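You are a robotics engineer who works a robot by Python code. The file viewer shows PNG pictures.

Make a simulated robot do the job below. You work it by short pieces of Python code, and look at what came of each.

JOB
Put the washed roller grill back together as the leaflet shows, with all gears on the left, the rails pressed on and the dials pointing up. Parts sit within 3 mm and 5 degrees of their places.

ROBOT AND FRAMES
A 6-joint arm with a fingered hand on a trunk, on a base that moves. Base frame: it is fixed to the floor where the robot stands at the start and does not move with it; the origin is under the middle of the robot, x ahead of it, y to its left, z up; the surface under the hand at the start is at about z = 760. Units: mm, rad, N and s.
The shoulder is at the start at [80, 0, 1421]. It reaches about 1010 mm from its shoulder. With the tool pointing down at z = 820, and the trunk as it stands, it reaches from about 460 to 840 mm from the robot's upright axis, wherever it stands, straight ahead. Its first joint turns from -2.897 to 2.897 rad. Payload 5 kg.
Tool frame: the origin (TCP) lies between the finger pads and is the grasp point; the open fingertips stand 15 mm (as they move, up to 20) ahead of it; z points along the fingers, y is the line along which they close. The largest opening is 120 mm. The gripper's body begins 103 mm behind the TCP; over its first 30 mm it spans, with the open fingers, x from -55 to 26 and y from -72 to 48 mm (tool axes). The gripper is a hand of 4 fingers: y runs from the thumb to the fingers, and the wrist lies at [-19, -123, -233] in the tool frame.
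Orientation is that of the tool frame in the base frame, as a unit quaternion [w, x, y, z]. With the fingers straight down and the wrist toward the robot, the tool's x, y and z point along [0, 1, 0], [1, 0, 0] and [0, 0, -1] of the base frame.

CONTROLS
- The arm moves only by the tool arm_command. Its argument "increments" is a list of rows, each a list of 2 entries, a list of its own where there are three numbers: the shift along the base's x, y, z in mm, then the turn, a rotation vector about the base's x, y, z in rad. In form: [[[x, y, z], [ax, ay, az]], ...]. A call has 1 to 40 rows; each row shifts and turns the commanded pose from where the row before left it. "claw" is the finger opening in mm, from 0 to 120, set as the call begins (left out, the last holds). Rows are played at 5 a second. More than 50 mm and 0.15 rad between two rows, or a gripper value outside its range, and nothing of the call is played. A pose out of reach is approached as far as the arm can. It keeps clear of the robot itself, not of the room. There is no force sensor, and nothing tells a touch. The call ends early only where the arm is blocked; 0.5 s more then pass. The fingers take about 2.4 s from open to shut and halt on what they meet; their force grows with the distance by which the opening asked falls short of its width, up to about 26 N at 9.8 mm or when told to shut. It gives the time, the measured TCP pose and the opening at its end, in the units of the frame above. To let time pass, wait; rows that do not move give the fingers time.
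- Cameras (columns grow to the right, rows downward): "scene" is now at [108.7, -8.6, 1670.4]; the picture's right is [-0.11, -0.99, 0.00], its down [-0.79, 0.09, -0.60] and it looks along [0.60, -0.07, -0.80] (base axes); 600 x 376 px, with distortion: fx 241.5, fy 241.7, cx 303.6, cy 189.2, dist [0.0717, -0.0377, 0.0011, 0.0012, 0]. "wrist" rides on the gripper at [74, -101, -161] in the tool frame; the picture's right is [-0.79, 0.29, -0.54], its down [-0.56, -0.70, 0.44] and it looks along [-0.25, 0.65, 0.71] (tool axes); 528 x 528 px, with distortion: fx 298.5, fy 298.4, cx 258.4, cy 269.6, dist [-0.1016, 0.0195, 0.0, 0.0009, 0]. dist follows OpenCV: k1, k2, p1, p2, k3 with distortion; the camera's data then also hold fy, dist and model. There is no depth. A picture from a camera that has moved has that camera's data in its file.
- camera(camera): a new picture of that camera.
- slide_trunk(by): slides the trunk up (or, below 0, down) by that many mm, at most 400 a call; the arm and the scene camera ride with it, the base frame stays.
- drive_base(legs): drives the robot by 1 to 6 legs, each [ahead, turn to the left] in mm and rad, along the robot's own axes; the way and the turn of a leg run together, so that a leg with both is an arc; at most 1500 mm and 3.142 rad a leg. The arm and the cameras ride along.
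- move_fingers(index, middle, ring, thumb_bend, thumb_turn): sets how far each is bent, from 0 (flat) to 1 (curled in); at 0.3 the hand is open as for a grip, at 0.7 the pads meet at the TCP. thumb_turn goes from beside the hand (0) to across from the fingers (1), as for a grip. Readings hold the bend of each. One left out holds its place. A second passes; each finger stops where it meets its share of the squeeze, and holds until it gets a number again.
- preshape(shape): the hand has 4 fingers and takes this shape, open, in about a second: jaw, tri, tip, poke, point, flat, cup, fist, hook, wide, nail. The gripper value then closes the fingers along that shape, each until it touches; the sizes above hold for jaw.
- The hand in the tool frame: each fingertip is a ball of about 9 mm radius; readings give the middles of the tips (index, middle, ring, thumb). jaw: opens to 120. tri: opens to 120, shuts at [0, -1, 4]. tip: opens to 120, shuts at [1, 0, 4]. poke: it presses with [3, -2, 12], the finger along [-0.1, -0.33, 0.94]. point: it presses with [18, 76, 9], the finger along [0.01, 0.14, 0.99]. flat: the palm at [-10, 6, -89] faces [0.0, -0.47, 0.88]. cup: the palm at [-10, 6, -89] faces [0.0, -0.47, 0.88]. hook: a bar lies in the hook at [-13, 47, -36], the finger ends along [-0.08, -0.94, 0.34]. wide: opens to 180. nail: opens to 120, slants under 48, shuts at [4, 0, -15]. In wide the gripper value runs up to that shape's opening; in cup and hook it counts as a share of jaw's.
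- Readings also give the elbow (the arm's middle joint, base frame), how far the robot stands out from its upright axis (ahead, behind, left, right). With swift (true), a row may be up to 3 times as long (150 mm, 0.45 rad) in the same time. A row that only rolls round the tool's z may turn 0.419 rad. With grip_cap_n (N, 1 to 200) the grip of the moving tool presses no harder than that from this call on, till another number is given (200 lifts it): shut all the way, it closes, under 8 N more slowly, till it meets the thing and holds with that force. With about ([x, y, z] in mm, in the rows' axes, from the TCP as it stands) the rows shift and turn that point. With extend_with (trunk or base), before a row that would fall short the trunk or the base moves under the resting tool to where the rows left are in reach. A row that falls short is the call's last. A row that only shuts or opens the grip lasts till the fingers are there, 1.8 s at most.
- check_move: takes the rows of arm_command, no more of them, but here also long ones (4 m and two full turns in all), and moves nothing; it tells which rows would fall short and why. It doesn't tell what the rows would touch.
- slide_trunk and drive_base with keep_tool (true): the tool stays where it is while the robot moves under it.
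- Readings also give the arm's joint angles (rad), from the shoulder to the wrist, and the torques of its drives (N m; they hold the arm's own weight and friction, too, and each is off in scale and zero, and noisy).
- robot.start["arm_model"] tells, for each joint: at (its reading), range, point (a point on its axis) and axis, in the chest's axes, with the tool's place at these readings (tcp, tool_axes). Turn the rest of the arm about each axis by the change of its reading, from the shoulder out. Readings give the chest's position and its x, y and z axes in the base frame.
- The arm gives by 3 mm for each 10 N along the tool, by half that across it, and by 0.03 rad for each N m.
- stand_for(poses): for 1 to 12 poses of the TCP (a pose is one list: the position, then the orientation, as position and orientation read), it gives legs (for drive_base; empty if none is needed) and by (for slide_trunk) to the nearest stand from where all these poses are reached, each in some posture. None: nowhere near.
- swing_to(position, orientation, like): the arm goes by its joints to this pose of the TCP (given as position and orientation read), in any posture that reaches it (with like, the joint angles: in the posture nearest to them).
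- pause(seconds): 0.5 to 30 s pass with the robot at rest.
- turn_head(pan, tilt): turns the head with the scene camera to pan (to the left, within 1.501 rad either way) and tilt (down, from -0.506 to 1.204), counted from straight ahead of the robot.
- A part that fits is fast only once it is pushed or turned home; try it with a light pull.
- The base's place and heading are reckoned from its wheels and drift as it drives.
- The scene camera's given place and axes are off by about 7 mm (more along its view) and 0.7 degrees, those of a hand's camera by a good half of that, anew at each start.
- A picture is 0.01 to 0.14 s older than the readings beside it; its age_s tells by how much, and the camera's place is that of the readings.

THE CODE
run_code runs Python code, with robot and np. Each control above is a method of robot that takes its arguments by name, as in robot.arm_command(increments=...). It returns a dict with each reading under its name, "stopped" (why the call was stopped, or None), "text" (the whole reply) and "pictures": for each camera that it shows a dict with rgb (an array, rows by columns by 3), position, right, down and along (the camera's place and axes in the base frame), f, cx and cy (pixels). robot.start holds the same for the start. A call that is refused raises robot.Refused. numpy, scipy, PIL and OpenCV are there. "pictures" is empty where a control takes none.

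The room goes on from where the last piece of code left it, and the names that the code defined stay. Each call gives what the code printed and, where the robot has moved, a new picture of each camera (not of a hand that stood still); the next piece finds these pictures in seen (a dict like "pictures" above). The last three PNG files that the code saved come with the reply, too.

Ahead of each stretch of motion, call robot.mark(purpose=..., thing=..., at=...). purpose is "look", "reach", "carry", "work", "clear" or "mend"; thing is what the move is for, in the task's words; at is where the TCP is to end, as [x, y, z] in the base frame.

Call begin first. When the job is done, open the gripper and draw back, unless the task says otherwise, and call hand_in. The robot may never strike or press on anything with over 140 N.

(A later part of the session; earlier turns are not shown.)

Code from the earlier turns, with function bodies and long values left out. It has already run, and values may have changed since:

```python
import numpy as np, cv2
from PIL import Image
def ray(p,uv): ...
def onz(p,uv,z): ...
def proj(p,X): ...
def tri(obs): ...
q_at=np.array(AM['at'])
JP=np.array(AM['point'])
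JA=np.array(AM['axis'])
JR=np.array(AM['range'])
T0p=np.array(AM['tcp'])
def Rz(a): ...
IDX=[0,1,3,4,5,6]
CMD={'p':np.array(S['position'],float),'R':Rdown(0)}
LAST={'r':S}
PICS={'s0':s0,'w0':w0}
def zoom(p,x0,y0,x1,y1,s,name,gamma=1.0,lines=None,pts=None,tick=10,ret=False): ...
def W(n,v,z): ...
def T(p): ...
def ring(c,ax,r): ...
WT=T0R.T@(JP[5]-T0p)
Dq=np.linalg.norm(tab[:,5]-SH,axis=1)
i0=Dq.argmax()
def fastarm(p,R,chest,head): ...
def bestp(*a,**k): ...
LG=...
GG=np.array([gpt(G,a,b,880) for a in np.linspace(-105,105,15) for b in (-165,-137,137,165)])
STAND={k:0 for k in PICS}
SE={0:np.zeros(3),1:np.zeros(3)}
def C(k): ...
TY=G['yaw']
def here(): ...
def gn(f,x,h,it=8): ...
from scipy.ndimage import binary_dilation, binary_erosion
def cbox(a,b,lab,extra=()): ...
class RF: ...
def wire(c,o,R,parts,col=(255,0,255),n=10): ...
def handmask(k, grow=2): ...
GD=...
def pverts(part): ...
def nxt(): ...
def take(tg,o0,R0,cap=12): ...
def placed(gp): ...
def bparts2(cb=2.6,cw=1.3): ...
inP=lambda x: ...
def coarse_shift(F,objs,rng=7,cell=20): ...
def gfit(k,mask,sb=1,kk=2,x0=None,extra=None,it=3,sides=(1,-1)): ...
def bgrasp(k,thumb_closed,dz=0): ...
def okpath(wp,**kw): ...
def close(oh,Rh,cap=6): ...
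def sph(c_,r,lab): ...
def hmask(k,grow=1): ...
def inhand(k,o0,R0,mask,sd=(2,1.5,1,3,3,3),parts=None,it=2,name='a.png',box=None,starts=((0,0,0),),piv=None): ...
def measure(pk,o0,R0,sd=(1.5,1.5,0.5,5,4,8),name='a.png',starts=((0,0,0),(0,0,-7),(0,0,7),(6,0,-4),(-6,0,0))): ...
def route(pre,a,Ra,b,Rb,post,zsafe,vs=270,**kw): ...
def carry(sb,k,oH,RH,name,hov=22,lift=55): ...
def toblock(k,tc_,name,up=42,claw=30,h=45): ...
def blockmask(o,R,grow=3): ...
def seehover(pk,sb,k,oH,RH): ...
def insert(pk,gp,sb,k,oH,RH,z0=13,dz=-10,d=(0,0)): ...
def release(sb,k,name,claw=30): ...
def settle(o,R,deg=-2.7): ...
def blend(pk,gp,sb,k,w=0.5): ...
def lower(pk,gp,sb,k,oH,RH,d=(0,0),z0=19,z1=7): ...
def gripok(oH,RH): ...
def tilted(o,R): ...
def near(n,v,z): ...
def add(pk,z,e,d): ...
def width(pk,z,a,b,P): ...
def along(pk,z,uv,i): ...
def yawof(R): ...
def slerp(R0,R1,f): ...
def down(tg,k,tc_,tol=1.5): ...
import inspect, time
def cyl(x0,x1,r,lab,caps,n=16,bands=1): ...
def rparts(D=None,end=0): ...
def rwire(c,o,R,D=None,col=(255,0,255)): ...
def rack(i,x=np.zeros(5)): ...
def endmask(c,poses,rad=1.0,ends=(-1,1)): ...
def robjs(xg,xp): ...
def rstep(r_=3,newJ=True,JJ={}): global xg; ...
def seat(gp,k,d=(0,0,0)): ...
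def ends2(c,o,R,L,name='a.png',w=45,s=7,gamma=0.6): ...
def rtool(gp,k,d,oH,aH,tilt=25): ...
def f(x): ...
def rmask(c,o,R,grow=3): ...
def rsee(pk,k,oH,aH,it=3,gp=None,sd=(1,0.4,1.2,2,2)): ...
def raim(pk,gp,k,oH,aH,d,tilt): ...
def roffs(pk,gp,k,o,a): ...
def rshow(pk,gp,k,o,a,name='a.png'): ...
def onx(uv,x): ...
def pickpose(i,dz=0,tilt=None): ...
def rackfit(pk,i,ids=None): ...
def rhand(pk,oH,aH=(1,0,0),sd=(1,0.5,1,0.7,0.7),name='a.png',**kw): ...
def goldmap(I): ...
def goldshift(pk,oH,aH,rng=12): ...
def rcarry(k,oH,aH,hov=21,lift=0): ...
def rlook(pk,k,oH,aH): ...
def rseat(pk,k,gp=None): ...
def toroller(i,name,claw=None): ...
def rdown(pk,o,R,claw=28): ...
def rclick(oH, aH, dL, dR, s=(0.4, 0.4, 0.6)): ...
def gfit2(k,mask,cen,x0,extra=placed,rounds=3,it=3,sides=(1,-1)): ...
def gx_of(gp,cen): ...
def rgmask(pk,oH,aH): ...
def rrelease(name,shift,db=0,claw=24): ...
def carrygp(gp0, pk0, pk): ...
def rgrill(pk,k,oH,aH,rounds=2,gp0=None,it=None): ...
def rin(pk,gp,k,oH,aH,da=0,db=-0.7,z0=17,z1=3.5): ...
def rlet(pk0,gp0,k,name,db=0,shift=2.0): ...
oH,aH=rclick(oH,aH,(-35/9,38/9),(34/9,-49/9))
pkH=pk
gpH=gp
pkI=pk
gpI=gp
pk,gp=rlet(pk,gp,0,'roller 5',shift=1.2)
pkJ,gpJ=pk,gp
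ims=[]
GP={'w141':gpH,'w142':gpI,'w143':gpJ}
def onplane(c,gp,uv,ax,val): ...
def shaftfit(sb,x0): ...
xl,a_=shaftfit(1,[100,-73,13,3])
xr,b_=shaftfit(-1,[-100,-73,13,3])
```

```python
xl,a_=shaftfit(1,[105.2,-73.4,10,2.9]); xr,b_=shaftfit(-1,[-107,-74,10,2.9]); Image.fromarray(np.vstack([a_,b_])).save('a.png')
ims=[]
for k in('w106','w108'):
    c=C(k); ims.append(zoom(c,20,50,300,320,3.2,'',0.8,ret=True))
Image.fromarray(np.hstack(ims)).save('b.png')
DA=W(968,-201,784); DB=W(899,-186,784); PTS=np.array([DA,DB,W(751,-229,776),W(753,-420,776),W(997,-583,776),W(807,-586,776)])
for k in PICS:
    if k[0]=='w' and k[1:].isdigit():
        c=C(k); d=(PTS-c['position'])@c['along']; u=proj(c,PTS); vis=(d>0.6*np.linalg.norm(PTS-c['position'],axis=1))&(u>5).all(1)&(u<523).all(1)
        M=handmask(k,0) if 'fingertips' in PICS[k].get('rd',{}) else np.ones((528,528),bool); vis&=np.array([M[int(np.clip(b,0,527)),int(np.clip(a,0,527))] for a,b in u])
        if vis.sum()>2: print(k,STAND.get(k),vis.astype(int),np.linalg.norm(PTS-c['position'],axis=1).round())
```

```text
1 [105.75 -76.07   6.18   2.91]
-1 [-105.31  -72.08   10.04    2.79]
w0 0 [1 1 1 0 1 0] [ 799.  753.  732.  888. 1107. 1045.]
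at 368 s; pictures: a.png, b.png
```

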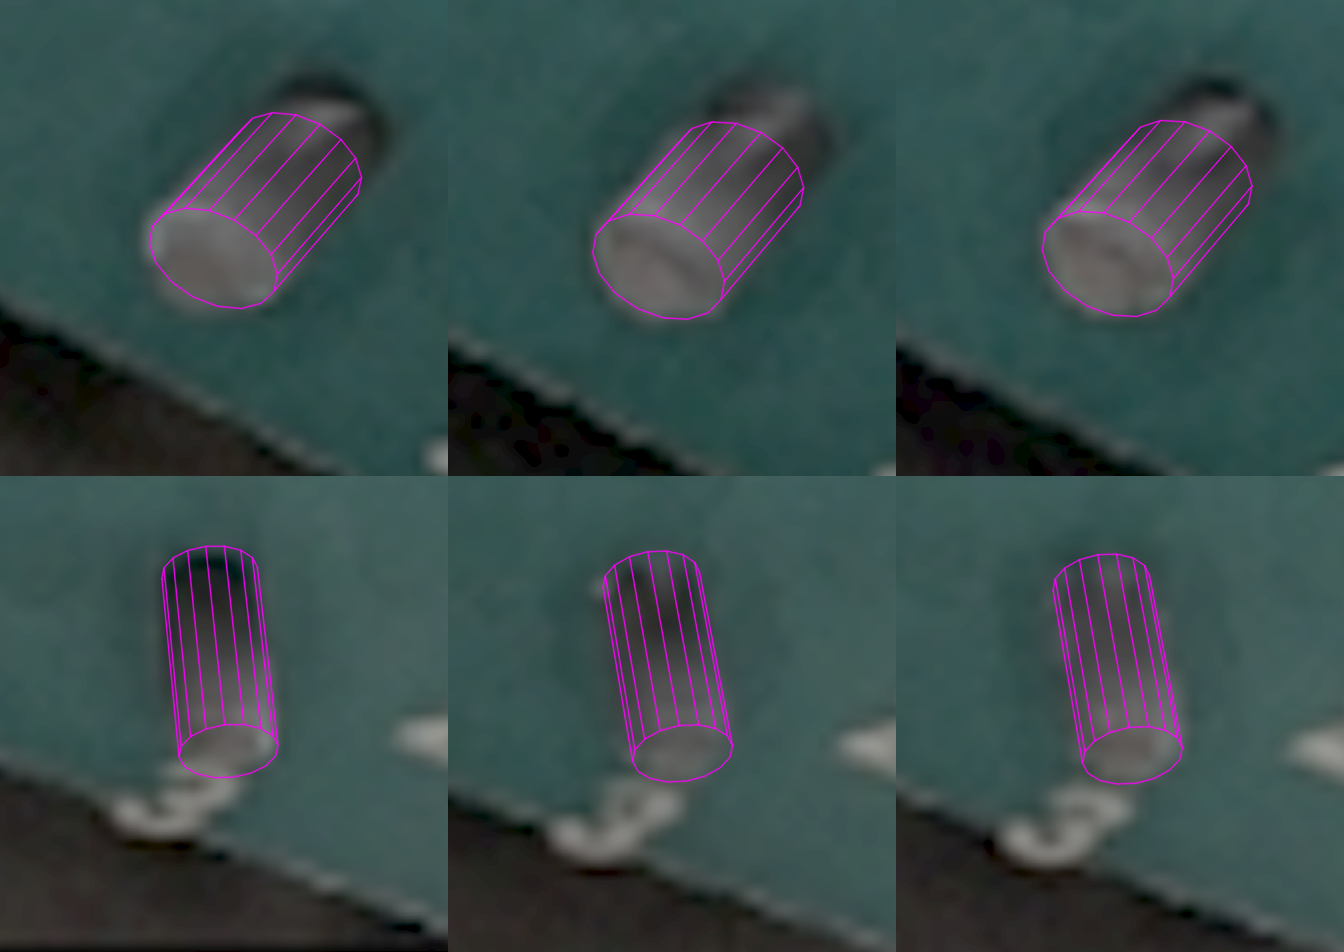

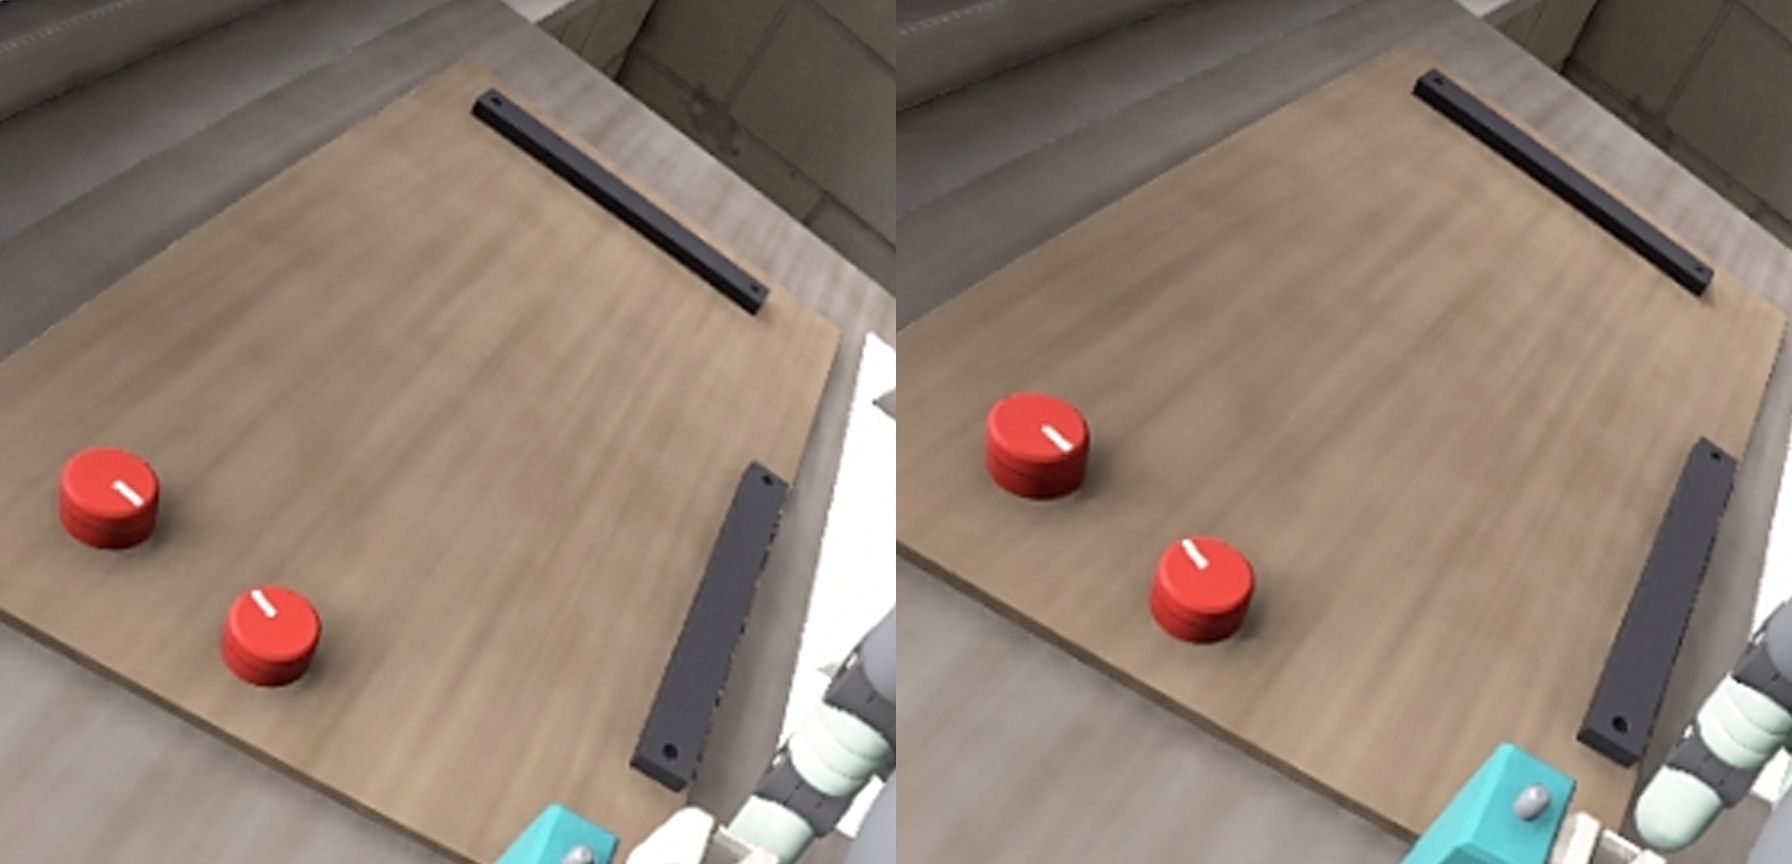

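```python
SH={1:np.array([-GD['A'],105.4,-73.3]),-1:np.array([-GD['A'],-105.6,-73.3])}
for k in PICS:
    if k[0]=='w' and k[1:].isdigit():
        c=C(k); d=(PTS-c['position'])@c['along']; u=proj(c,PTS); vis=(d>0.6*np.linalg.norm(PTS-c['position'],axis=1))&(u>5).all(1)&(u<523).all(1)
        M=handmask(k,1) if 'fingertips' in PICS[k].get('rd',{}) else np.ones((528,528),bool); vis&=np.array([M[int(np.clip(b,0,527)),int(np.clip(a,0,527))] for a,b in u])
        dd=np.linalg.norm(PTS-c['position'],axis=1)
        if vis.sum()>1 and dd[vis].min()<480: print(k,STAND.get(k),vis.astype(int),dd.round(),T(c['position']).round())
print(JR, JP.round(), LG.shape, T(LG.min(0)), GG.shape)
LT=np.array([T(p) for p in LG]); print(LT.min(0),LT.max(0))
```

```text
w4 1 [1 0 0 0 1 0] [345. 342. 366. 373. 439. 437.] [ 893. -309. 1103.]
w7 1 [1 0 0 0 1 0] [322. 316. 336. 344. 422. 415.] [ 882. -308. 1075.]
w13 2 [0 0 0 1 1 0] [310. 324. 386. 406. 432. 466.] [ 979. -281. 1084.]
w16 2 [0 0 0 0 1 1] [236. 274. 375. 397. 380. 452.] [1054. -275.  991.]
w17 2 [0 0 0 0 1 1] [211. 252. 359. 383. 365. 439.] [1055. -274.  962.]
w18 2 [0 0 0 0 1 1] [208. 250. 357. 381. 362. 437.] [1055. -276.  958.]
w82 4 [0 0 1 1 1 1] [420. 380. 374. 508. 695. 652.] [ 738.  -15. 1083.]
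w83 4 [0 0 1 1 1 1] [403. 359. 349. 494. 690. 644.] [ 730.   -6. 1044.]
w84 4 [0 0 1 1 1 1] [403. 359. 350. 494. 690. 644.] [ 730.   -6. 1044.]
w88 4 [0 0 1 1 1 1] [435. 391. 377. 512. 708. 658.] [ 714.  -10. 1080.]
w89 4 [0 0 1 1 1 1] [408. 363. 350. 494. 693. 644.] [ 721.   -6. 1044.]
w90 4 [0 0 1 1 1 1] [408. 363. 350. 494. 693. 645.] [ 721.   -6. 1044.]
w94 4 [0 1 1 1 1 1] [401. 365. 372. 509. 686. 652.] [ 770.   -8. 1075.]
w95 4 [0 1 1 1 1 1] [385. 346. 353. 497. 679. 643.] [ 768.   -4. 1047.]
w96 4 [0 1 1 1 1 1] [385. 346. 353. 497. 679. 643.] [ 768.   -4. 1048.]
w100 4 [1 1 1 1 1 1] [383. 353. 377. 513. 675. 652.] [ 811.   -7. 1075.]
w101 4 [1 1 1 1 1 1] [364. 330. 353. 496. 665. 639.] [ 803.   -6. 1044.]
w102 4 [1 1 1 1 1 1] [365. 331. 353. 496. 665. 639.] [ 803.   -6. 1045.]
w106 4 [1 1 1 1 1 1] [375. 349. 386. 520. 670. 655.] [ 841.   -6. 1077.]
w107 4 [1 1 1 1 1 1] [356. 327. 362. 503. 661. 643.] [ 832.   -3. 1047.]
w108 4 [1 1 1 1 1 1] [356. 327. 362. 503. 661. 643.] [ 832.   -3. 1047.]
w114 4 [0 1 1 0 1 0] [535. 480. 442. 602. 835. 766.] [ 600.  112. 1012.]
w120 4 [0 0 1 0 0 1] [523. 472. 444. 606. 830. 768.] [ 631.  119. 1023.]
w126 4 [0 0 1 0 1 0] [552. 493. 442. 603. 847. 769.] [560. 113. 981.]
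w127 4 [0 0 1 0 1 0] [547. 488. 436. 598. 844. 766.] [558. 113. 964.]
w128 4 [0 0 1 0 1 0] [550. 491. 437. 599. 846. 766.] [553. 112. 963.]
w131 4 [0 0 1 1 1 1] [582. 522. 461. 617. 868. 782.] [520. 111. 985.]
w132 4 [0 0 1 1 0 1] [572. 512. 451. 610. 862. 778.] [525. 115. 963.]
w133 4 [0 0 1 1 0 1] [574. 513. 452. 610. 863. 778.] [523. 114. 962.]
w137 4 [0 0 1 1 0 1] [603. 541. 473. 627. 885. 794.] [486. 116. 962.]
w138 4 [0 0 1 1 0 1] [606. 543. 475. 629. 887. 796.] [484. 117. 962.]
[[-2.86  2.86]
 [-1.15  2.16]
 [ 0.    0.  ]
 [ 0.24  2.57]
 [-2.86  2.86]
 [-2.01  2.01]
 [-3.    3.  ]] [[  80.   -0.  105.]
 [  80.   -0.    0.]
 [ 134.   12. -108.]
 [ 296.   47. -344.]
 [ 403.   70. -307.]
 [ 580.  109. -164.]
 [ 622.  109. -220.]] (1500, 3) [ 526.73 -711.18  755.64] (60, 3)
[ 502.11 -684.07  755.64] [ 668.32 -255.68 1023.86]
at 368 s; pictures: none, as the robot has not moved
```

```python
def crop(k,P,w=30,s=10,g=0.6,L=None):
    c=C(k); u=np.round(proj(c,P)[0]); return zoom(c,u[0]-w,u[1]-w,u[0]+w,u[1]+w,s,'',g,lines=L,ret=True)
Image.fromarray(np.vstack([np.hstack([crop('w108',PTS[2]),crop('w84',PTS[2]),crop('w108',PTS[3])]),np.hstack([crop('w18',PTS[4]),crop('w108',PTS[0]),crop('w108',PTS[1])])])).save('a.png')
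c=C('w106'); Image.fromarray(np.hstack([zoom(C(k),200,30,528,330,2.8,'',1.6,pts=LG[::7],ret=True) for k in('w106','w82')])).save('b.png')
```

```text
at 368 s; pictures: a.png, b.png
```

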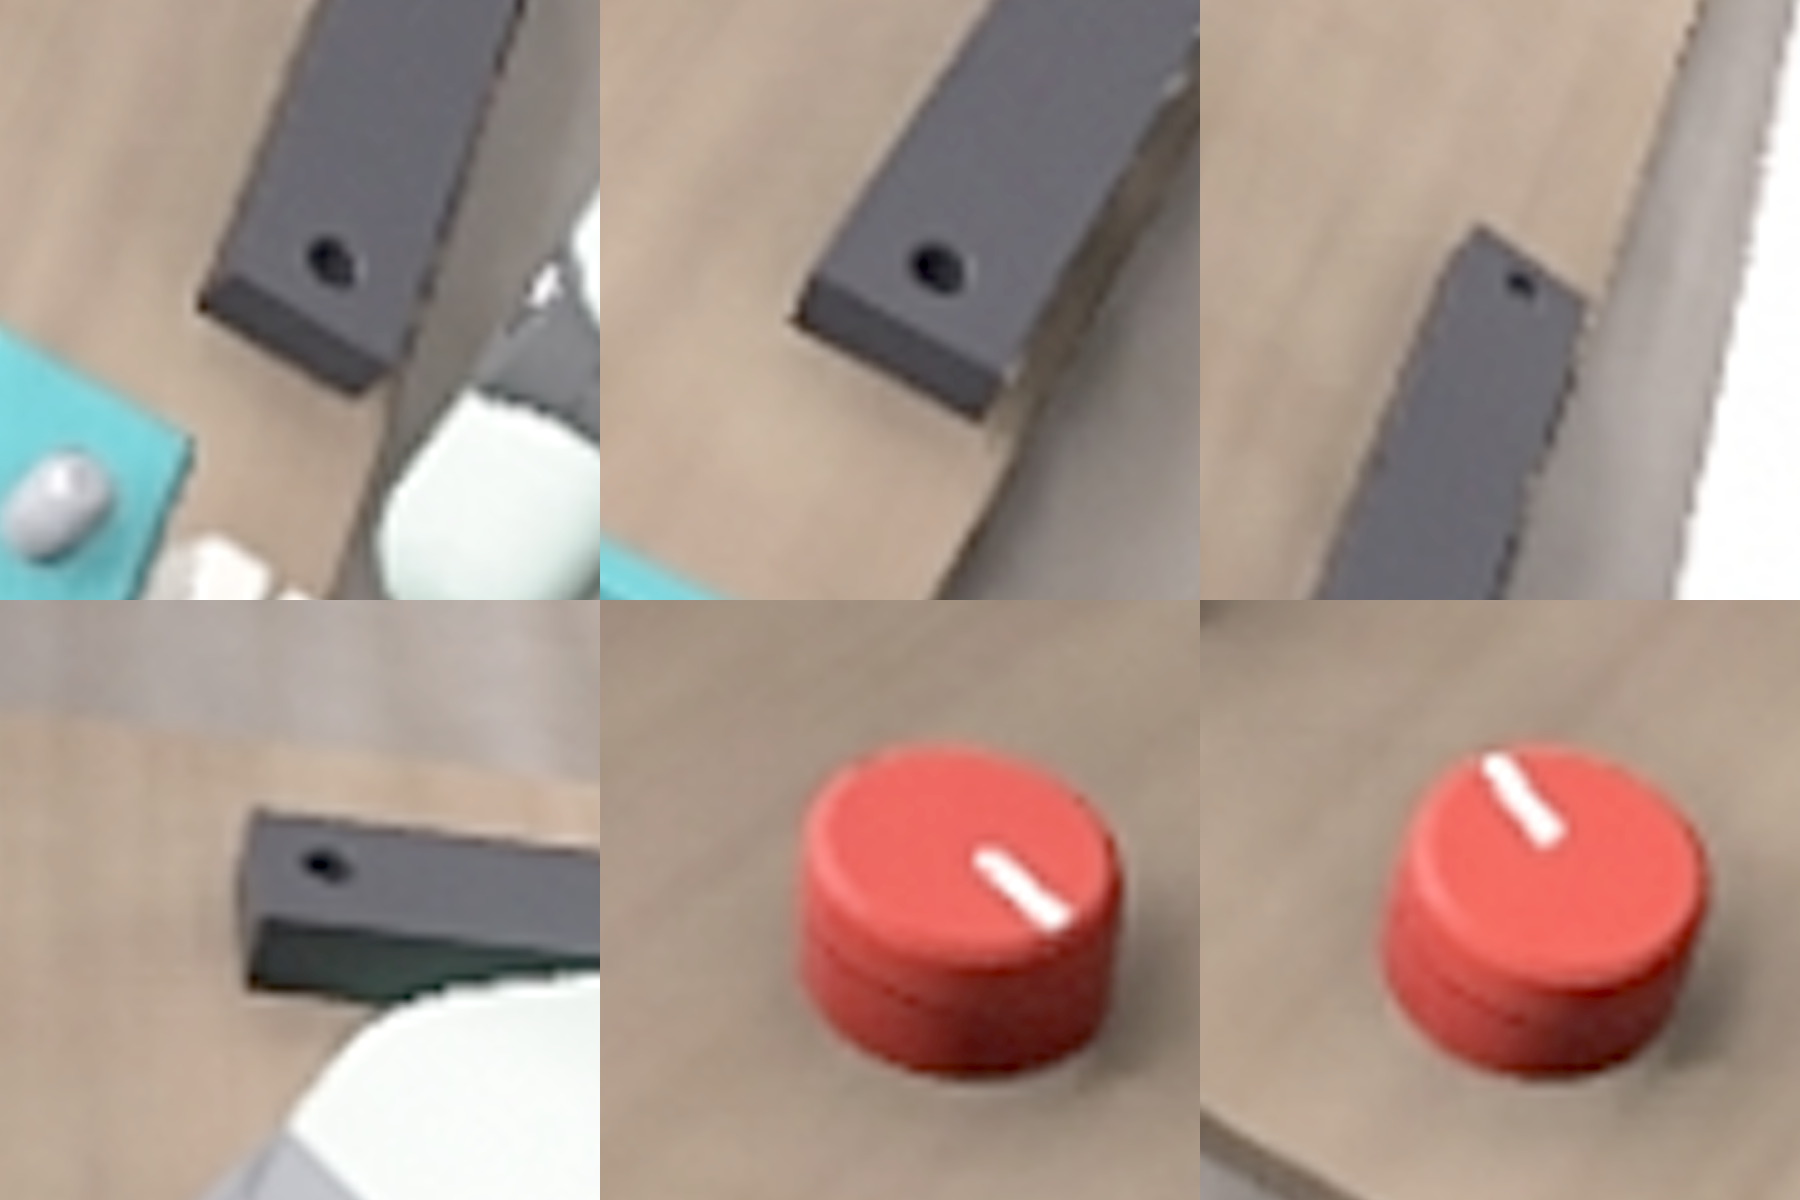

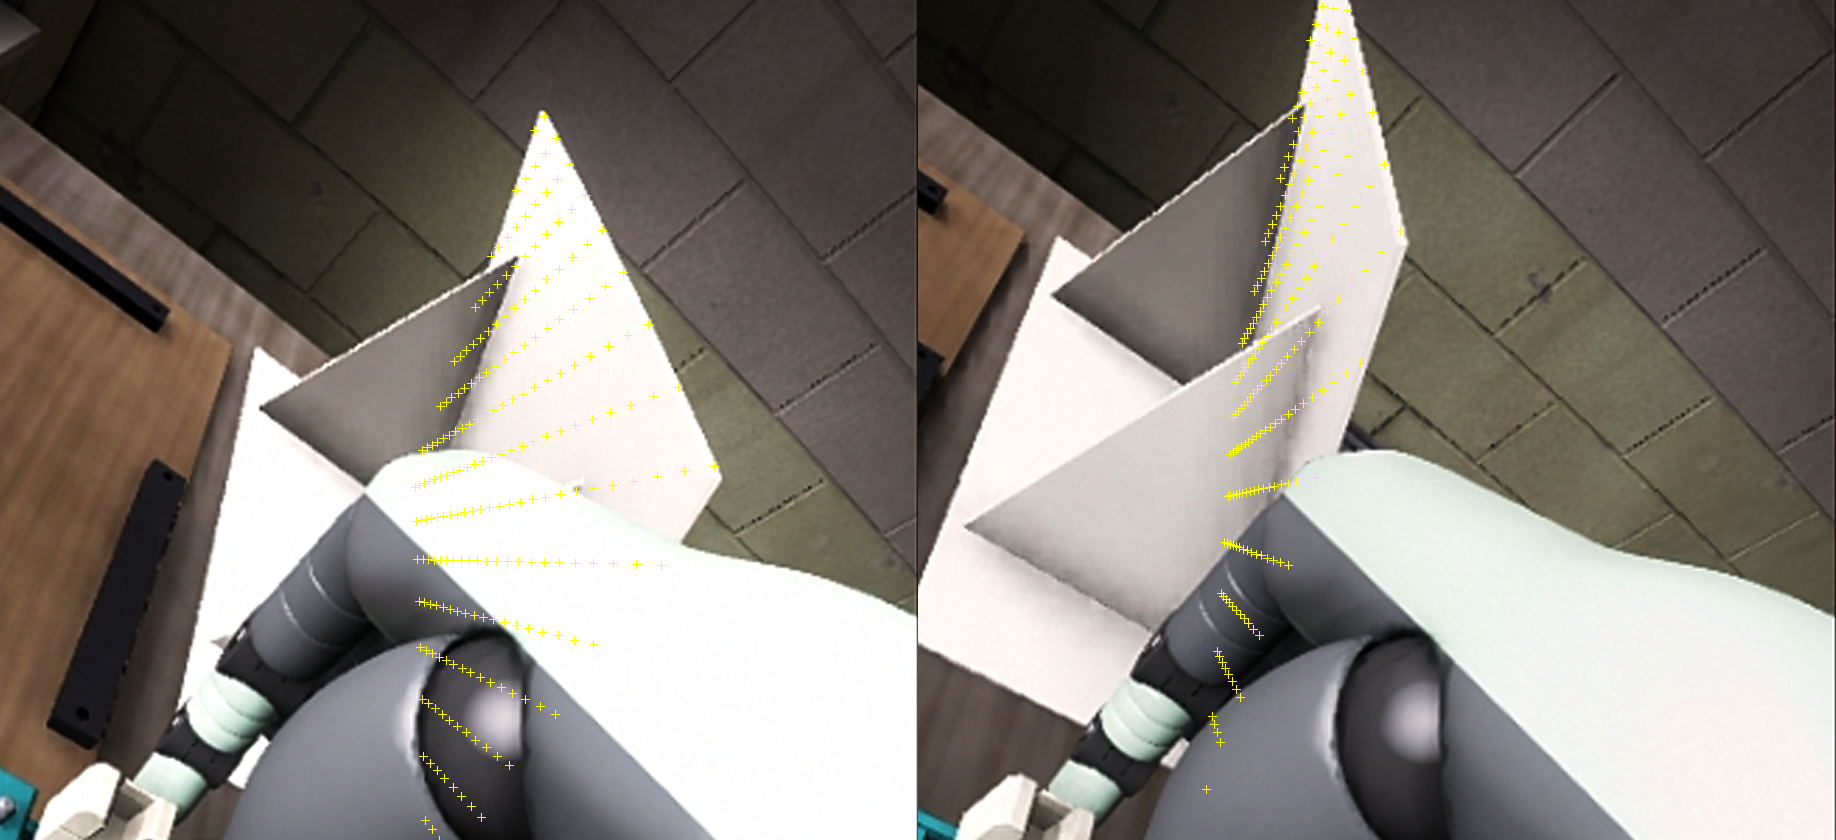

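```python
S_=[tri([(C('w106'),a),(C('w82'),b)]) for a,b in(((292.9,175.7),(247.9,135.4)),((385,122.1),(337.9,67.5)),((275.7,258.6),(216.8,217.9)),((408.2,202.5),(342.9,140)))]
for X,r in S_: print(T(X).round(),np.round(r,1).ravel())
print([T(onz(C('w82'),u,761)[0]).round() for u in((247.9,135.4),(216.8,217.9),(250,114.6))])
RD_={'L':209.6,'w':26.,'h':11.5,'s':190.7,'r':3.4}; ZM=765.3
def zcyl(x,y,z0,z1,r,lab,caps,n=16):
    N,D,L=cyl(z0,z1,r,lab,caps,n); N=N[:,[1,2,0]]; return N,(D+N@np.array([x,y,0])).astype(np.float32),L
def lparts(D=None):
    D=D or RD_; return [cbox([-D['L']/2,-D['w']/2,0],[D['L']/2,D['w']/2,D['h']],[1,2,3,4,5,6])]+[zcyl(e*D['s']/2,0,1,D['h']+0.02,D['r'],7,[7,7],12) for e in(-1,1)]
def railpose(x): return np.array([x[0],x[1],ZM+x[3]]),Rz(np.radians(x[2]))
def hmid(a,b): m=(a+b)/2; d=a-b; return np.array([m[0],m[1],np.degrees(np.arctan2(d[1],d[0])),0])
X1=hmid(PTS[2],PTS[3]); X2=hmid(PTS[4],PTS[5])
def railfit(ks,x0,dims=False,it=(4,3,2)):
    FF=[]
    for k in ks:
        c=C(k); o,R=railpose(x0); u=proj(c,pverts(lparts()[0])@R.T+o); FF.append(RF(c,[*(u.min(0)-9),*(u.max(0)+10)],handmask(k,3),ss=3))
    kk=list(RD_); nd=len(kk) if dims else 0; n=len(ks)
    def g(x,j):
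        D={q:RD_[q]+(x[4+i] if dims else 0) for i,q in enumerate(kk)}; o,R=railpose(x0+x[:4]); return [(o+(x[4+nd+3*j:7+nd+3*j] if n>1 else 0),R,lparts(D),0)]
    sd=np.r_[5,5,2,1,[3,1,1,0.7,0.5][:nd],[1.2]*(3*n if n>1 else 0)]; h=np.r_[.4,.4,.2,.4,[.5,.4,.4,.5,.3][:nd],[.4]*(3*n if n>1 else 0)]
    f=lambda x:np.concatenate([F.res(g(x,j),sc=0.04)*0.3 for j,F in enumerate(FF)]+[x/sd]); x=np.zeros(len(sd))
    for r_ in it:
        for j,F in enumerate(FF): F.band(g(x,j),r=r_)
        x,cs=gn(f,x,h,3)
    print(x.round(2),'T',T(railpose(x0+x[:4])[0]).round(1),'yaw',round(x0[2]+x[2]-np.degrees(TY),2))
    ims=[zoom(F.c,F.box[0],F.box[1],F.box[0]+100,F.box[1]+140,4.5,'',0.7,lines=wire(F.c,*g(x,j)[0][:3]),ret=True) for j,F in enumerate(FF)]
    return x0+x[:4],x[4:4+nd],np.hstack(ims)
t0=time.time(); X1,dd,im=railfit(['w83','w95','w106','w108'],X1,True); Image.fromarray(im).save('a.png'); print(time.time()-t0)
```

```text
[ 692. -592.  762.] [-0.1  0.2  0.1 -0.2]
[ 634. -589.  964.] [ 0.1 -0.1 -0.1  0.2]
[ 682. -344.  758.] [-0.2  0.5  0.2 -0.5]
[ 625. -341.  965.] [-0.1  0.1  0.1 -0.1]
[array([ 692., -594.,  761.]), array([ 683., -339.,  761.]), array([ 707., -675.,  761.])]
[-1.43 -0.42 -0.43  1.34  6.37 -2.43 -0.33  1.72  0.   -0.95  1.02  0.92 -0.16  0.81  0.87 -0.   -1.08  0.3   1.02 -0.77 -0.16] T [ 750.7 -325.3  766.6] yaw 90.17
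36.0161235332489
at 368 s; pictures: a.png
```

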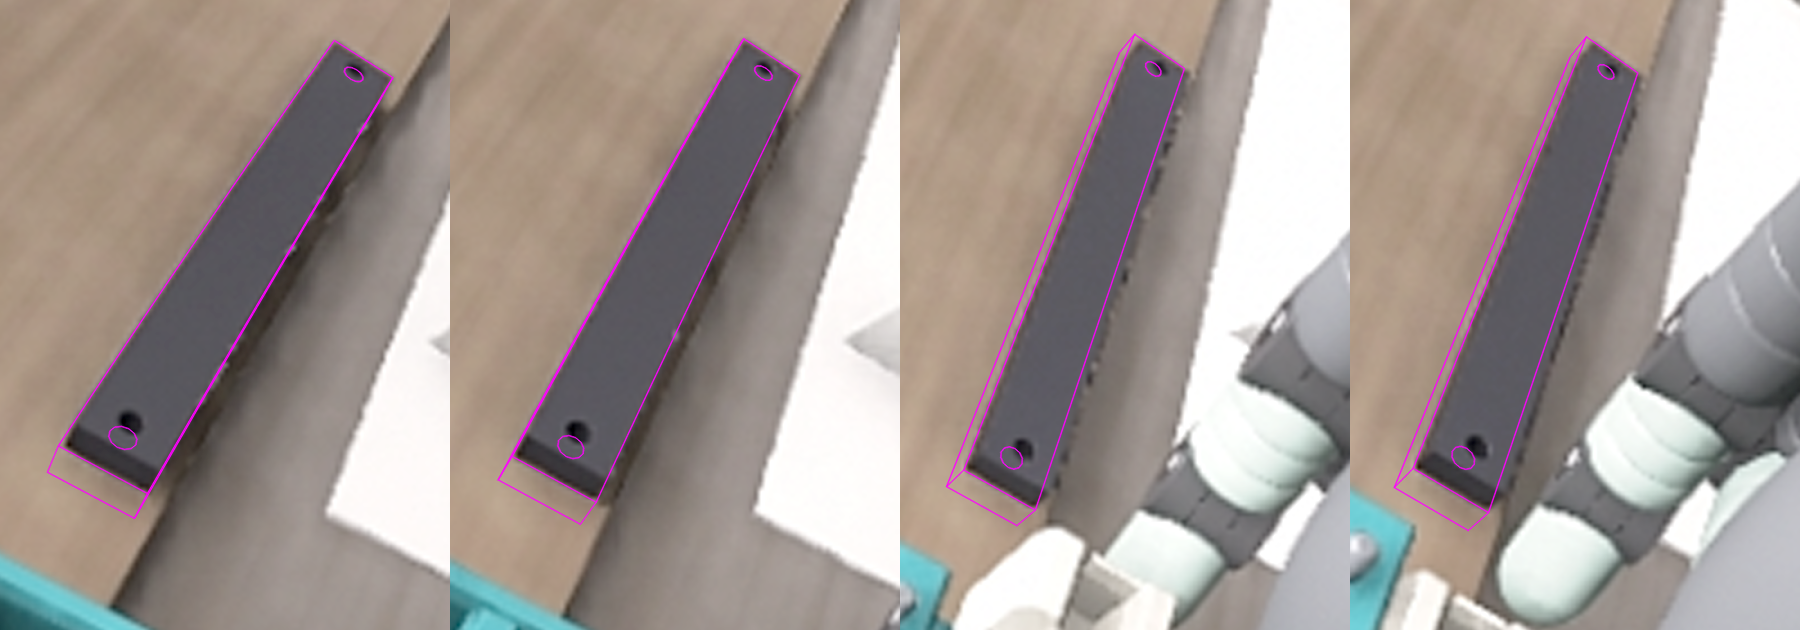

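```python
RD_.update(w=23.,h=11.); X1=hmid(W(750,-234.5,0),W(750.5,-425,0))
X1,dd,im=railfit(['w83','w95','w106','w108'],X1,True); Image.fromarray(im).save('a.png'); print({q:round(RD_[q]+d,2) for q,d in zip(RD_,dd)})
```

```text
[-0.89 -1.51  0.03  0.44 -0.4   0.82 -0.3   0.43  0.23  0.05  0.26  0.31  0.58  0.31  0.39  0.56 -0.32  0.23 -1.24 -0.33 -0.3 ] T [ 749.8 -331.4  765.7] yaw 90.18
{'L': np.float64(209.2), 'w': np.float64(23.82), 'h': np.float64(10.7), 's': np.float64(191.13), 'r': np.float64(3.63)}
at 368 s; pictures: a.png
```

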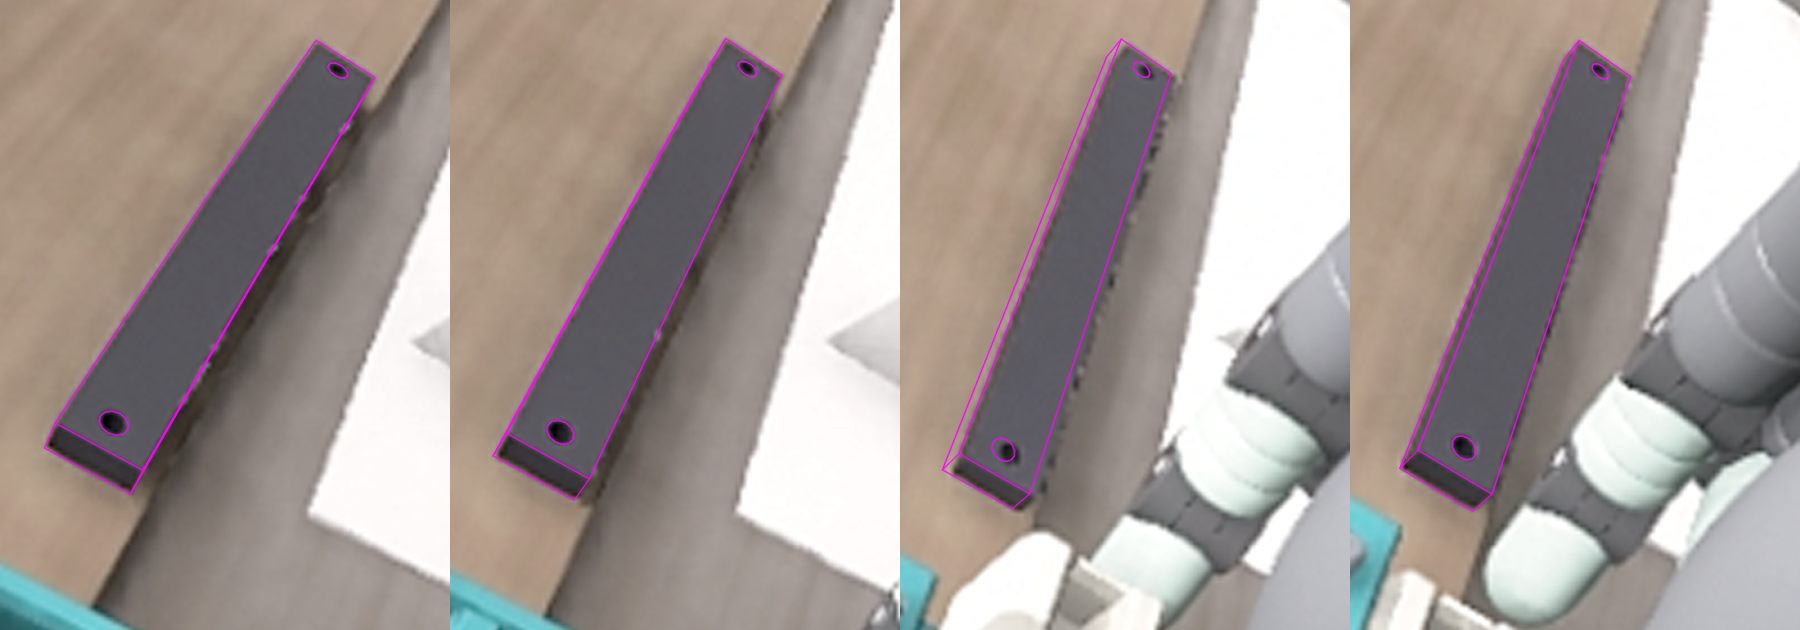

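```python
RD_.update(L=209.3,w=23.8,h=10.8,s=190.9,r=3.6); ZM=765.6; X1[3]=0
c=C('w108'); hA=onz(c,(20+(1438-896)/3.2,50+81/3.2),776.4)[0]; hB=onz(c,(20+(1699-896)/3.2,50+268/3.2),776.4)[0]; print(T(hA),T(hB))
X2,_,im=railfit(['w95','w101','w108'],hmid(hA,hB))
DD={'r':15.,'h':20.,'c':1.2,'p0':3.,'p1':14.,'pw':1.2}
def dparts(D=None):
    D=D or DD; N,Dd,L=zcyl(0,0,0,D['h'],D['r'],1,[3,2],20); t=(np.arange(20)+.5)*2*np.pi/20; N2=np.c_[np.cos(t),np.sin(t),np.ones(20)]/2**.5
    body=(np.r_[N,N2].astype(np.float32),np.r_[Dd,np.full(20,(D['r']-D['c']+D['h'])/2**.5)].astype(np.float32),np.r_[L,np.full(20,4)])
    return [body,cbox([D['p0'],-D['pw'],D['h']-1],[D['p1'],D['pw'],D['h']+0.3],[9]*6)]
def dwire(c,o,R,D=None,col=(0,255,0)):
    D=D or DD; z=R[:,2]; q=lambda x,y:o+R@[x,y,D['h']+.3]
    return [(ring(o,z,D['r']),col),(ring(o+z*(D['h']-D['c']),z,D['r']),col),([q(D['p0'],-D['pw']),q(D['p1'],-D['pw']),q(D['p1'],D['pw']),q(D['p0'],D['pw']),q(D['p0'],-D['pw'])],(0,0,255))]
def dialinit(k,P):
    c=C(k); u=np.round(proj(c,P)[0]).astype(int); I=c['rgb'].astype(int); yy,xx=np.mgrid[:528,:528]; near=np.hypot(xx-u[0],yy-u[1])<32
    red=near&(I[...,0]>1.6*I[...,1])&(I[...,0]>1.6*I[...,2]); hull=np.zeros((528,528),np.uint8); cv2.fillConvexPoly(hull,cv2.convexHull(np.c_[xx[red],yy[red]].astype(np.int32)),1); wh=(hull>0)&(I.min(2)>0.7*I[...,0])&(I.min(2)>np.median(I[red][:,0])*0.8)
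    o=onz(c,(xx[hull>0].mean(),yy[hull>0].mean()),ZM+DD['h']/2)[0]; w=onz(c,(xx[wh].mean(),yy[wh].mean()),ZM+DD['h'])[0]-o; return np.array([o[0],o[1],np.degrees(np.arctan2(w[1],w[0])),0])
def dialfit(ks,x0,dims=False,it=(3,2,2),mask=None):
    FF=[]
    for k in ks:
        c=C(k); o,R=railpose(x0); u=proj(c,np.vstack([ring(o,[0,0,1],15),ring(o+[0,0,20],[0,0,1],15)])); FF.append(RF(c,[*(u.min(0)-7),*(u.max(0)+8)],handmask(k,3) if mask is None else mask,ss=4,sig=2))
    kk=list(DD); nd=len(kk) if dims else 0; n=len(ks)
    def g(x,j):
        D={q:DD[q]+(x[4+i] if dims else 0) for i,q in enumerate(kk)}; o,R=railpose(x0+x[:4]); return [(o+(x[4+nd+3*j:7+nd+3*j] if n>1 else 0),R,dparts(D),0)],D
    sd=np.r_[5,5,20,1,[2,2,1,2,2,.5][:nd],[1.2]*(3*n if n>1 else 0)]; h=np.r_[.3,.3,2,.3,[.3,.4,.3,.4,.4,.2][:nd],[.3]*(3*n if n>1 else 0)]
    f=lambda x:np.concatenate([F.res(g(x,j)[0],sc=0.04)*0.3 for j,F in enumerate(FF)]+[x/sd]); x=np.zeros(len(sd))
    for r_ in it:
        for j,F in enumerate(FF): F.band(g(x,j)[0],r=r_)
        x,cs=gn(f,x,h,3)
    print(x.round(2),'T',T(railpose(x0+x[:4])[0]).round(1),'pointer',round(x0[2]+x[2]-np.degrees(TY),1))
    ims=[zoom(F.c,F.box[0],F.box[1],F.box[0]+56,F.box[1]+56,8,'',0.7,lines=dwire(F.c,*g(x,j)[0][0][:2],g(x,j)[1]),ret=True) for j,F in enumerate(FF)]
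    return x0+x[:4],x[4:4+nd],np.hstack(ims)
XA,dA,imA=dialfit(['w101','w106','w108'],dialinit('w108',PTS[0]),True); XB,dB,imB=dialfit(['w101','w106','w108'],dialinit('w108',PTS[1]),True)
Image.fromarray(np.vstack([imA,imB])).save('b.png'); Image.fromarray(im).save('a.png')
```

```text
[ 993.64 -593.45  776.4 ] [ 803.3  -594.33  776.4 ]
[-0.41  1.37 -0.47  0.43  0.88  0.33  0.65 -0.64 -0.31  0.12 -0.26  0.06 -0.14] T [ 897.7 -592.7  766. ] yaw -0.2
[-0.92  0.25 -4.38  0.13 -0.27  0.35  0.47 -1.   -1.49  0.11  0.3  -0.23 -0.2  -0.7   0.31  0.2   0.34 -0.07  0.19] T [ 966.6 -209.3  765.7] pointer 167.3
[-0.86  0.51  3.91  0.21 -0.26  0.33  0.5  -0.86 -1.15  0.12  0.28 -0.23 -0.31 -0.67  0.12  0.02  0.33  0.14  0.58] T [ 896.5 -193.2  765.8] pointer -25.3
at 368 s; pictures: b.png, a.png
```

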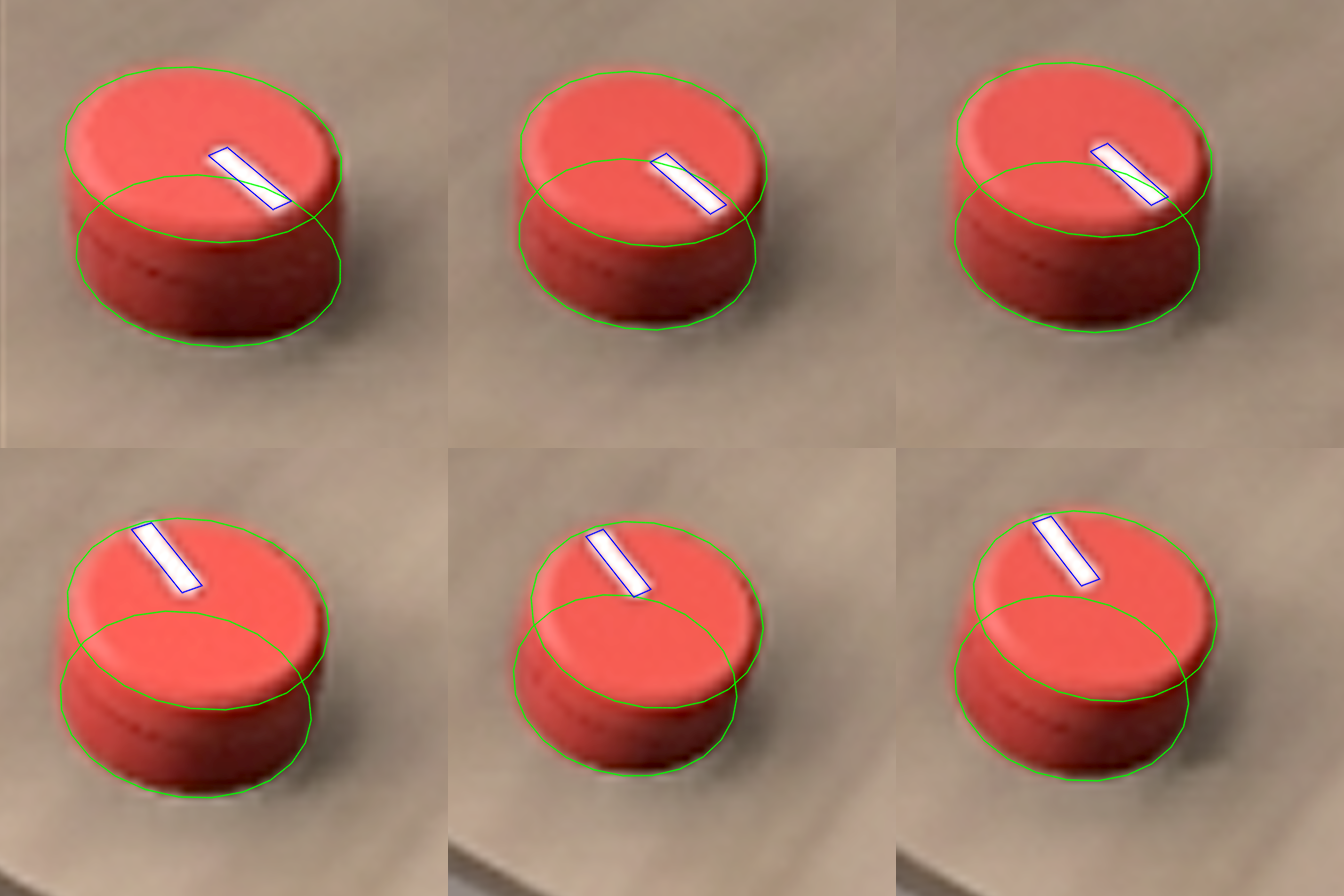

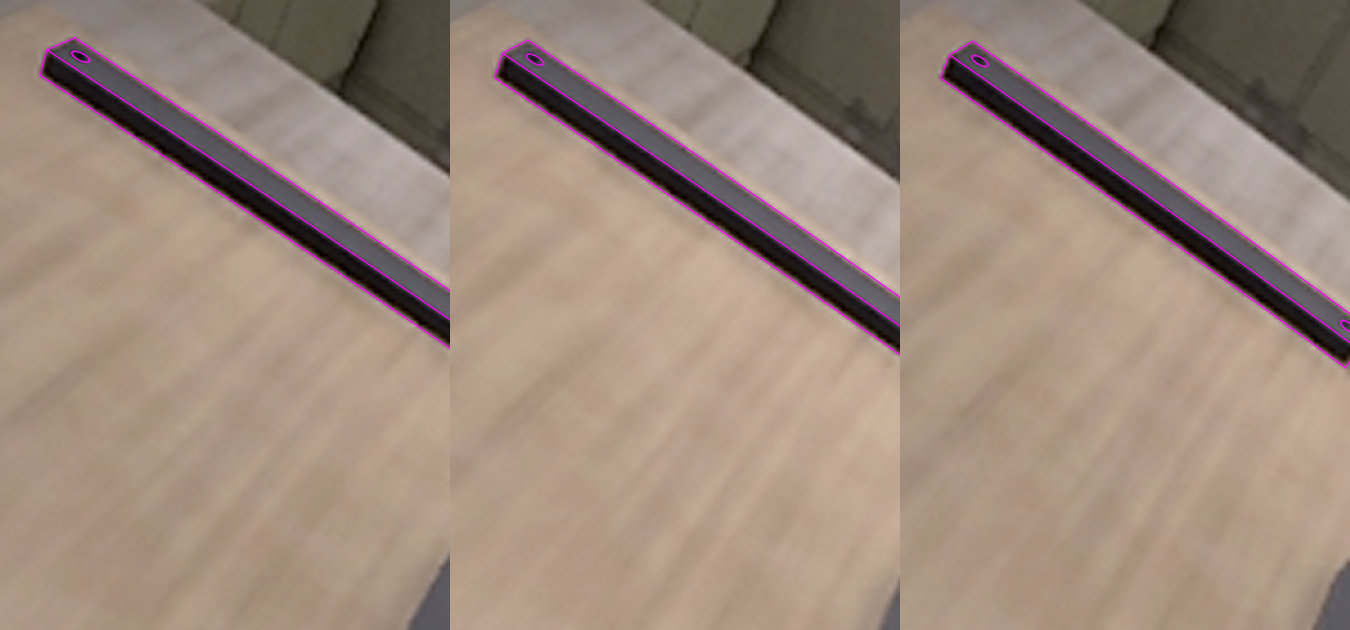

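```python
DD.update(r=14.8,h=20.3,c=1.7,p0=2.1,p1=12.7,pw=1.3)
print(SE, np.array([T(p) for p in GG]).round()[::6], IDX, q_at, JA.round(2), T0p)
```

```text
{0: array([ 3.79, -5.99, -0.  ]), 1: array([ 0.31, -8.47,  0.02]), 2: array([ 0.6 , -5.18,  0.01]), 3: array([-0.48, -4.2 ,  0.01]), 4: array([0., 0., 0.])} [[ 595. -126.  885.]
 [ 610.  176.  885.]
 [ 640. -126.  885.]
 [ 655.  176.  885.]
 [ 685. -126.  885.]
 [ 700.  176.  885.]
 [ 730. -126.  885.]
 [ 745.  176.  885.]
 [ 775. -126.  885.]
 [ 790.  176.  885.]] [0, 1, 3, 4, 5, 6] [-0.22  0.48  0.    1.76 -0.13 -1.6   0.17] [[ 0.    0.   -1.  ]
 [ 0.21 -0.98  0.  ]
 [ 0.    0.    0.  ]
 [ 0.21 -0.98  0.  ]
 [ 0.77  0.17  0.62]
 [ 0.13 -0.99  0.1 ]
 [ 0.6   0.   -0.8 ]] [ 702.8  128.6 -397. ]
at 368 s; pictures: none, as the robot has not moved
```

```python
def tri_pts(a,b,c_,n=14): return np.array([a+(b-a)*i/n+(c_-a)*j/n for i in range(n+1) for j in range(n+1-i)])
LG0=LG.copy(); STR=np.vstack([tri_pts(W(692,-593,760),W(634,-589,966),W(515,-590,760)),tri_pts(W(683,-342,760),W(625,-341,966),W(506,-341,760))]); LG=np.vstack([LG0,STR])
def scan(p,oris,vs,h=0,n=163,q4min=0.33):
    for o in oris: print(o,[(v,)+tuple(bestp(p,v,h,[o],n=n,q4min=q4min)[i] for i in(0,2)) if bestp(p,v,h,[o],n=n,q4min=q4min)[0]>-900 else (v,'-') for v in vs])
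vs=(-550,-450,-400,-350,-300,-250,-150,-50,50)
print('rail1'); scan(W(750,-331,766),[(180,0,0),(180,0,15),(180,0,-15),(180,-10,0),(0,0,-30),(0,0,-45),(0,0,30),(0,-15,-30)],vs)
print('rail2'); scan(W(898,-593,766),[(-90,0,0),(-90,0,15),(-90,0,-15),(-90,0,-30),(90,0,0),(90,0,-15),(90,0,15)],vs)
```

```text
rail1
Traceback (most recent call last):
  File "code245", line 4, in scan
    for o in oris: print(o,[(v,)+tuple(bestp(p,v,h,[o],n=n,q4min=q4min)[i] for i in(0,2)) if bestp(p,v,h,[o],n=n,q4min=q4min)[0]>-900 else (v,'-') for v in vs])
                                                                                             ~~~~~^^^^^^^^^^^^^^^^^^^^^^^^^^^
  File "code17", line 3, in bestp
    r=best(*a,**k); return tuple(float(x) if isinstance(x,np.floating) else x for x in r)
  File "code16", line 32, in best
    r=fastarm(p,R,W(n,v,z),np.radians(h)+TY)
  File "code16", line 15, in fastarm
    Rc=Rz(head); w=Rc.T@(np.array(p)+R@WT-chest)-SH; d=np.linalg.norm(w)
                   ~~~~~~~~~~~~~~~~~~~~~~~~~~~~~^~~
TypeError: unsupported operand type(s) for -: 'float' and 'dict'
at 368 s; pictures: none, as the robot has not moved
```

```python
SHAFT=SH; SH=JP[1].copy(); print(SH,WT,Dq[i0],Dq[-1])
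r_=fastarm(CMD['p'],CMD['R'],*here()); print(r_[:2],LAST['r']['joint angles'])
def scan(p,oris,vs,h=0,n=163,q4min=0.33):
    for o in oris:
        L=[(v,bestp(p,v,h,[o],n=n,q4min=q4min)) for v in vs]; print(o,' '.join('%d:%s'%(v,'-' if r[0]<-900 else '%d@%d'%(r[0],r[2])) for v,r in L))
print('rail1'); scan(W(750,-331,766),[(180,0,0),(180,0,15),(180,0,-15),(180,-10,0),(0,0,-30),(0,0,-45),(0,0,30),(0,-15,-30)],vs)
print('rail2'); scan(W(898,-593,766),[(-90,0,0),(-90,0,15),(-90,0,-15),(-90,0,-30),(90,0,0),(90,0,-15),(90,0,15)],vs)
```

```text
[79.9 -0.1  0.1] [ -19.48 -122.9  -233.  ] 751.1072105466059 292.05061969582545
(np.float64(1.5746880459392638), np.float64(1.2485261050363365)) [1.148, 0.096, 0.0, 1.593, 1.136, -1.251, -1.295]
rail1
(180, 0, 0) -550:- -450:1@1380 -400:-4@1390 -350:3@1400 -300:0@1400 -250:9@1400 -150:-3@1370 -50:-6@1310 50:-
(180, 0, 15) -550:- -450:- -400:- -350:-5@1380 -300:- -250:-7@1390 -150:-4@1370 -50:23@1330 50:52@1250
(180, 0, -15) -550:-9@1360 -450:-5@1390 -400:5@1400 -350:4@1400 -300:-6@1390 -250:-6@1380 -150:- -50:- 50:-
(180, -10, 0) -550:6@1410 -450:24@1460 -400:22@1470 -350:30@1480 -300:27@1480 -250:17@1470 -150:20@1450 -50:14@1400 50:11@1310
(0, 0, -30) -550:-28@1530 -450:-28@1560 -400:-28@1560 -350:-28@1560 -300:-28@1560 -250:-28@1560 -150:-28@1560 -50:-28@1560 50:-28@1550
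(0, 0, -45) -550:10@1470 -450:18@1520 -400:22@1540 -350:22@1560 -300:22@1560 -250:22@1560 -150:22@1560 -50:22@1560 50:22@1540
(0, 0, 30) -550:-47@1560 -450:-47@1560 -400:-47@1560 -350:-47@1560 -300:-47@1560 -250:-47@1560 -150:-47@1510 -50:-47@1450 50:-47@1340
(0, -15, -30) -550:-36@1470 -450:-25@1550 -400:-23@1560 -350:-18@1540 -300:-13@1550 -250:-8@1420 -150:9@1110 -50:9@1100 50:9@1100
rail2
(-90, 0, 0) -550:-11@1380 -450:-4@1390 -400:6@1390 -350:-13@1370 -300:-20@1350 -250:-12@1330 -150:-43@1230 -50:- 50:-
(-90, 0, 15) -550:-17@1450 -450:-10@1460 -400:-3@1460 -350:-4@1450 -300:-14@1430 -250:-14@1410 -150:-31@1340 -50:-44@1210 50:-
(-90, 0, -15) -550:-16@1260 -450:-15@1270 -400:-20@1260 -350:-28@1240 -300:-35@1210 -250:-46@1130 -150:- -50:- 50:-
(-90, 0, -30) -550:- -450:- -400:- -350:- -300:- -250:- -150:- -50:- 50:-
(90, 0, 0) -550:-19@1280 -450:-46@1140 -400:- -350:- -300:- -250:- -150:- -50:- 50:-
(90, 0, -15) -550:-7@1390 -450:-23@1330 -400:-40@1280 -350:-45@1220 -300:-49@1100 -250:- -150:- -50:- 50:-
(90, 0, 15) -550:- -450:- -400:- -350:- -300:- -250:- -150:- -50:- 50:-
at 368 s; pictures: none, as the robot has not moved
```

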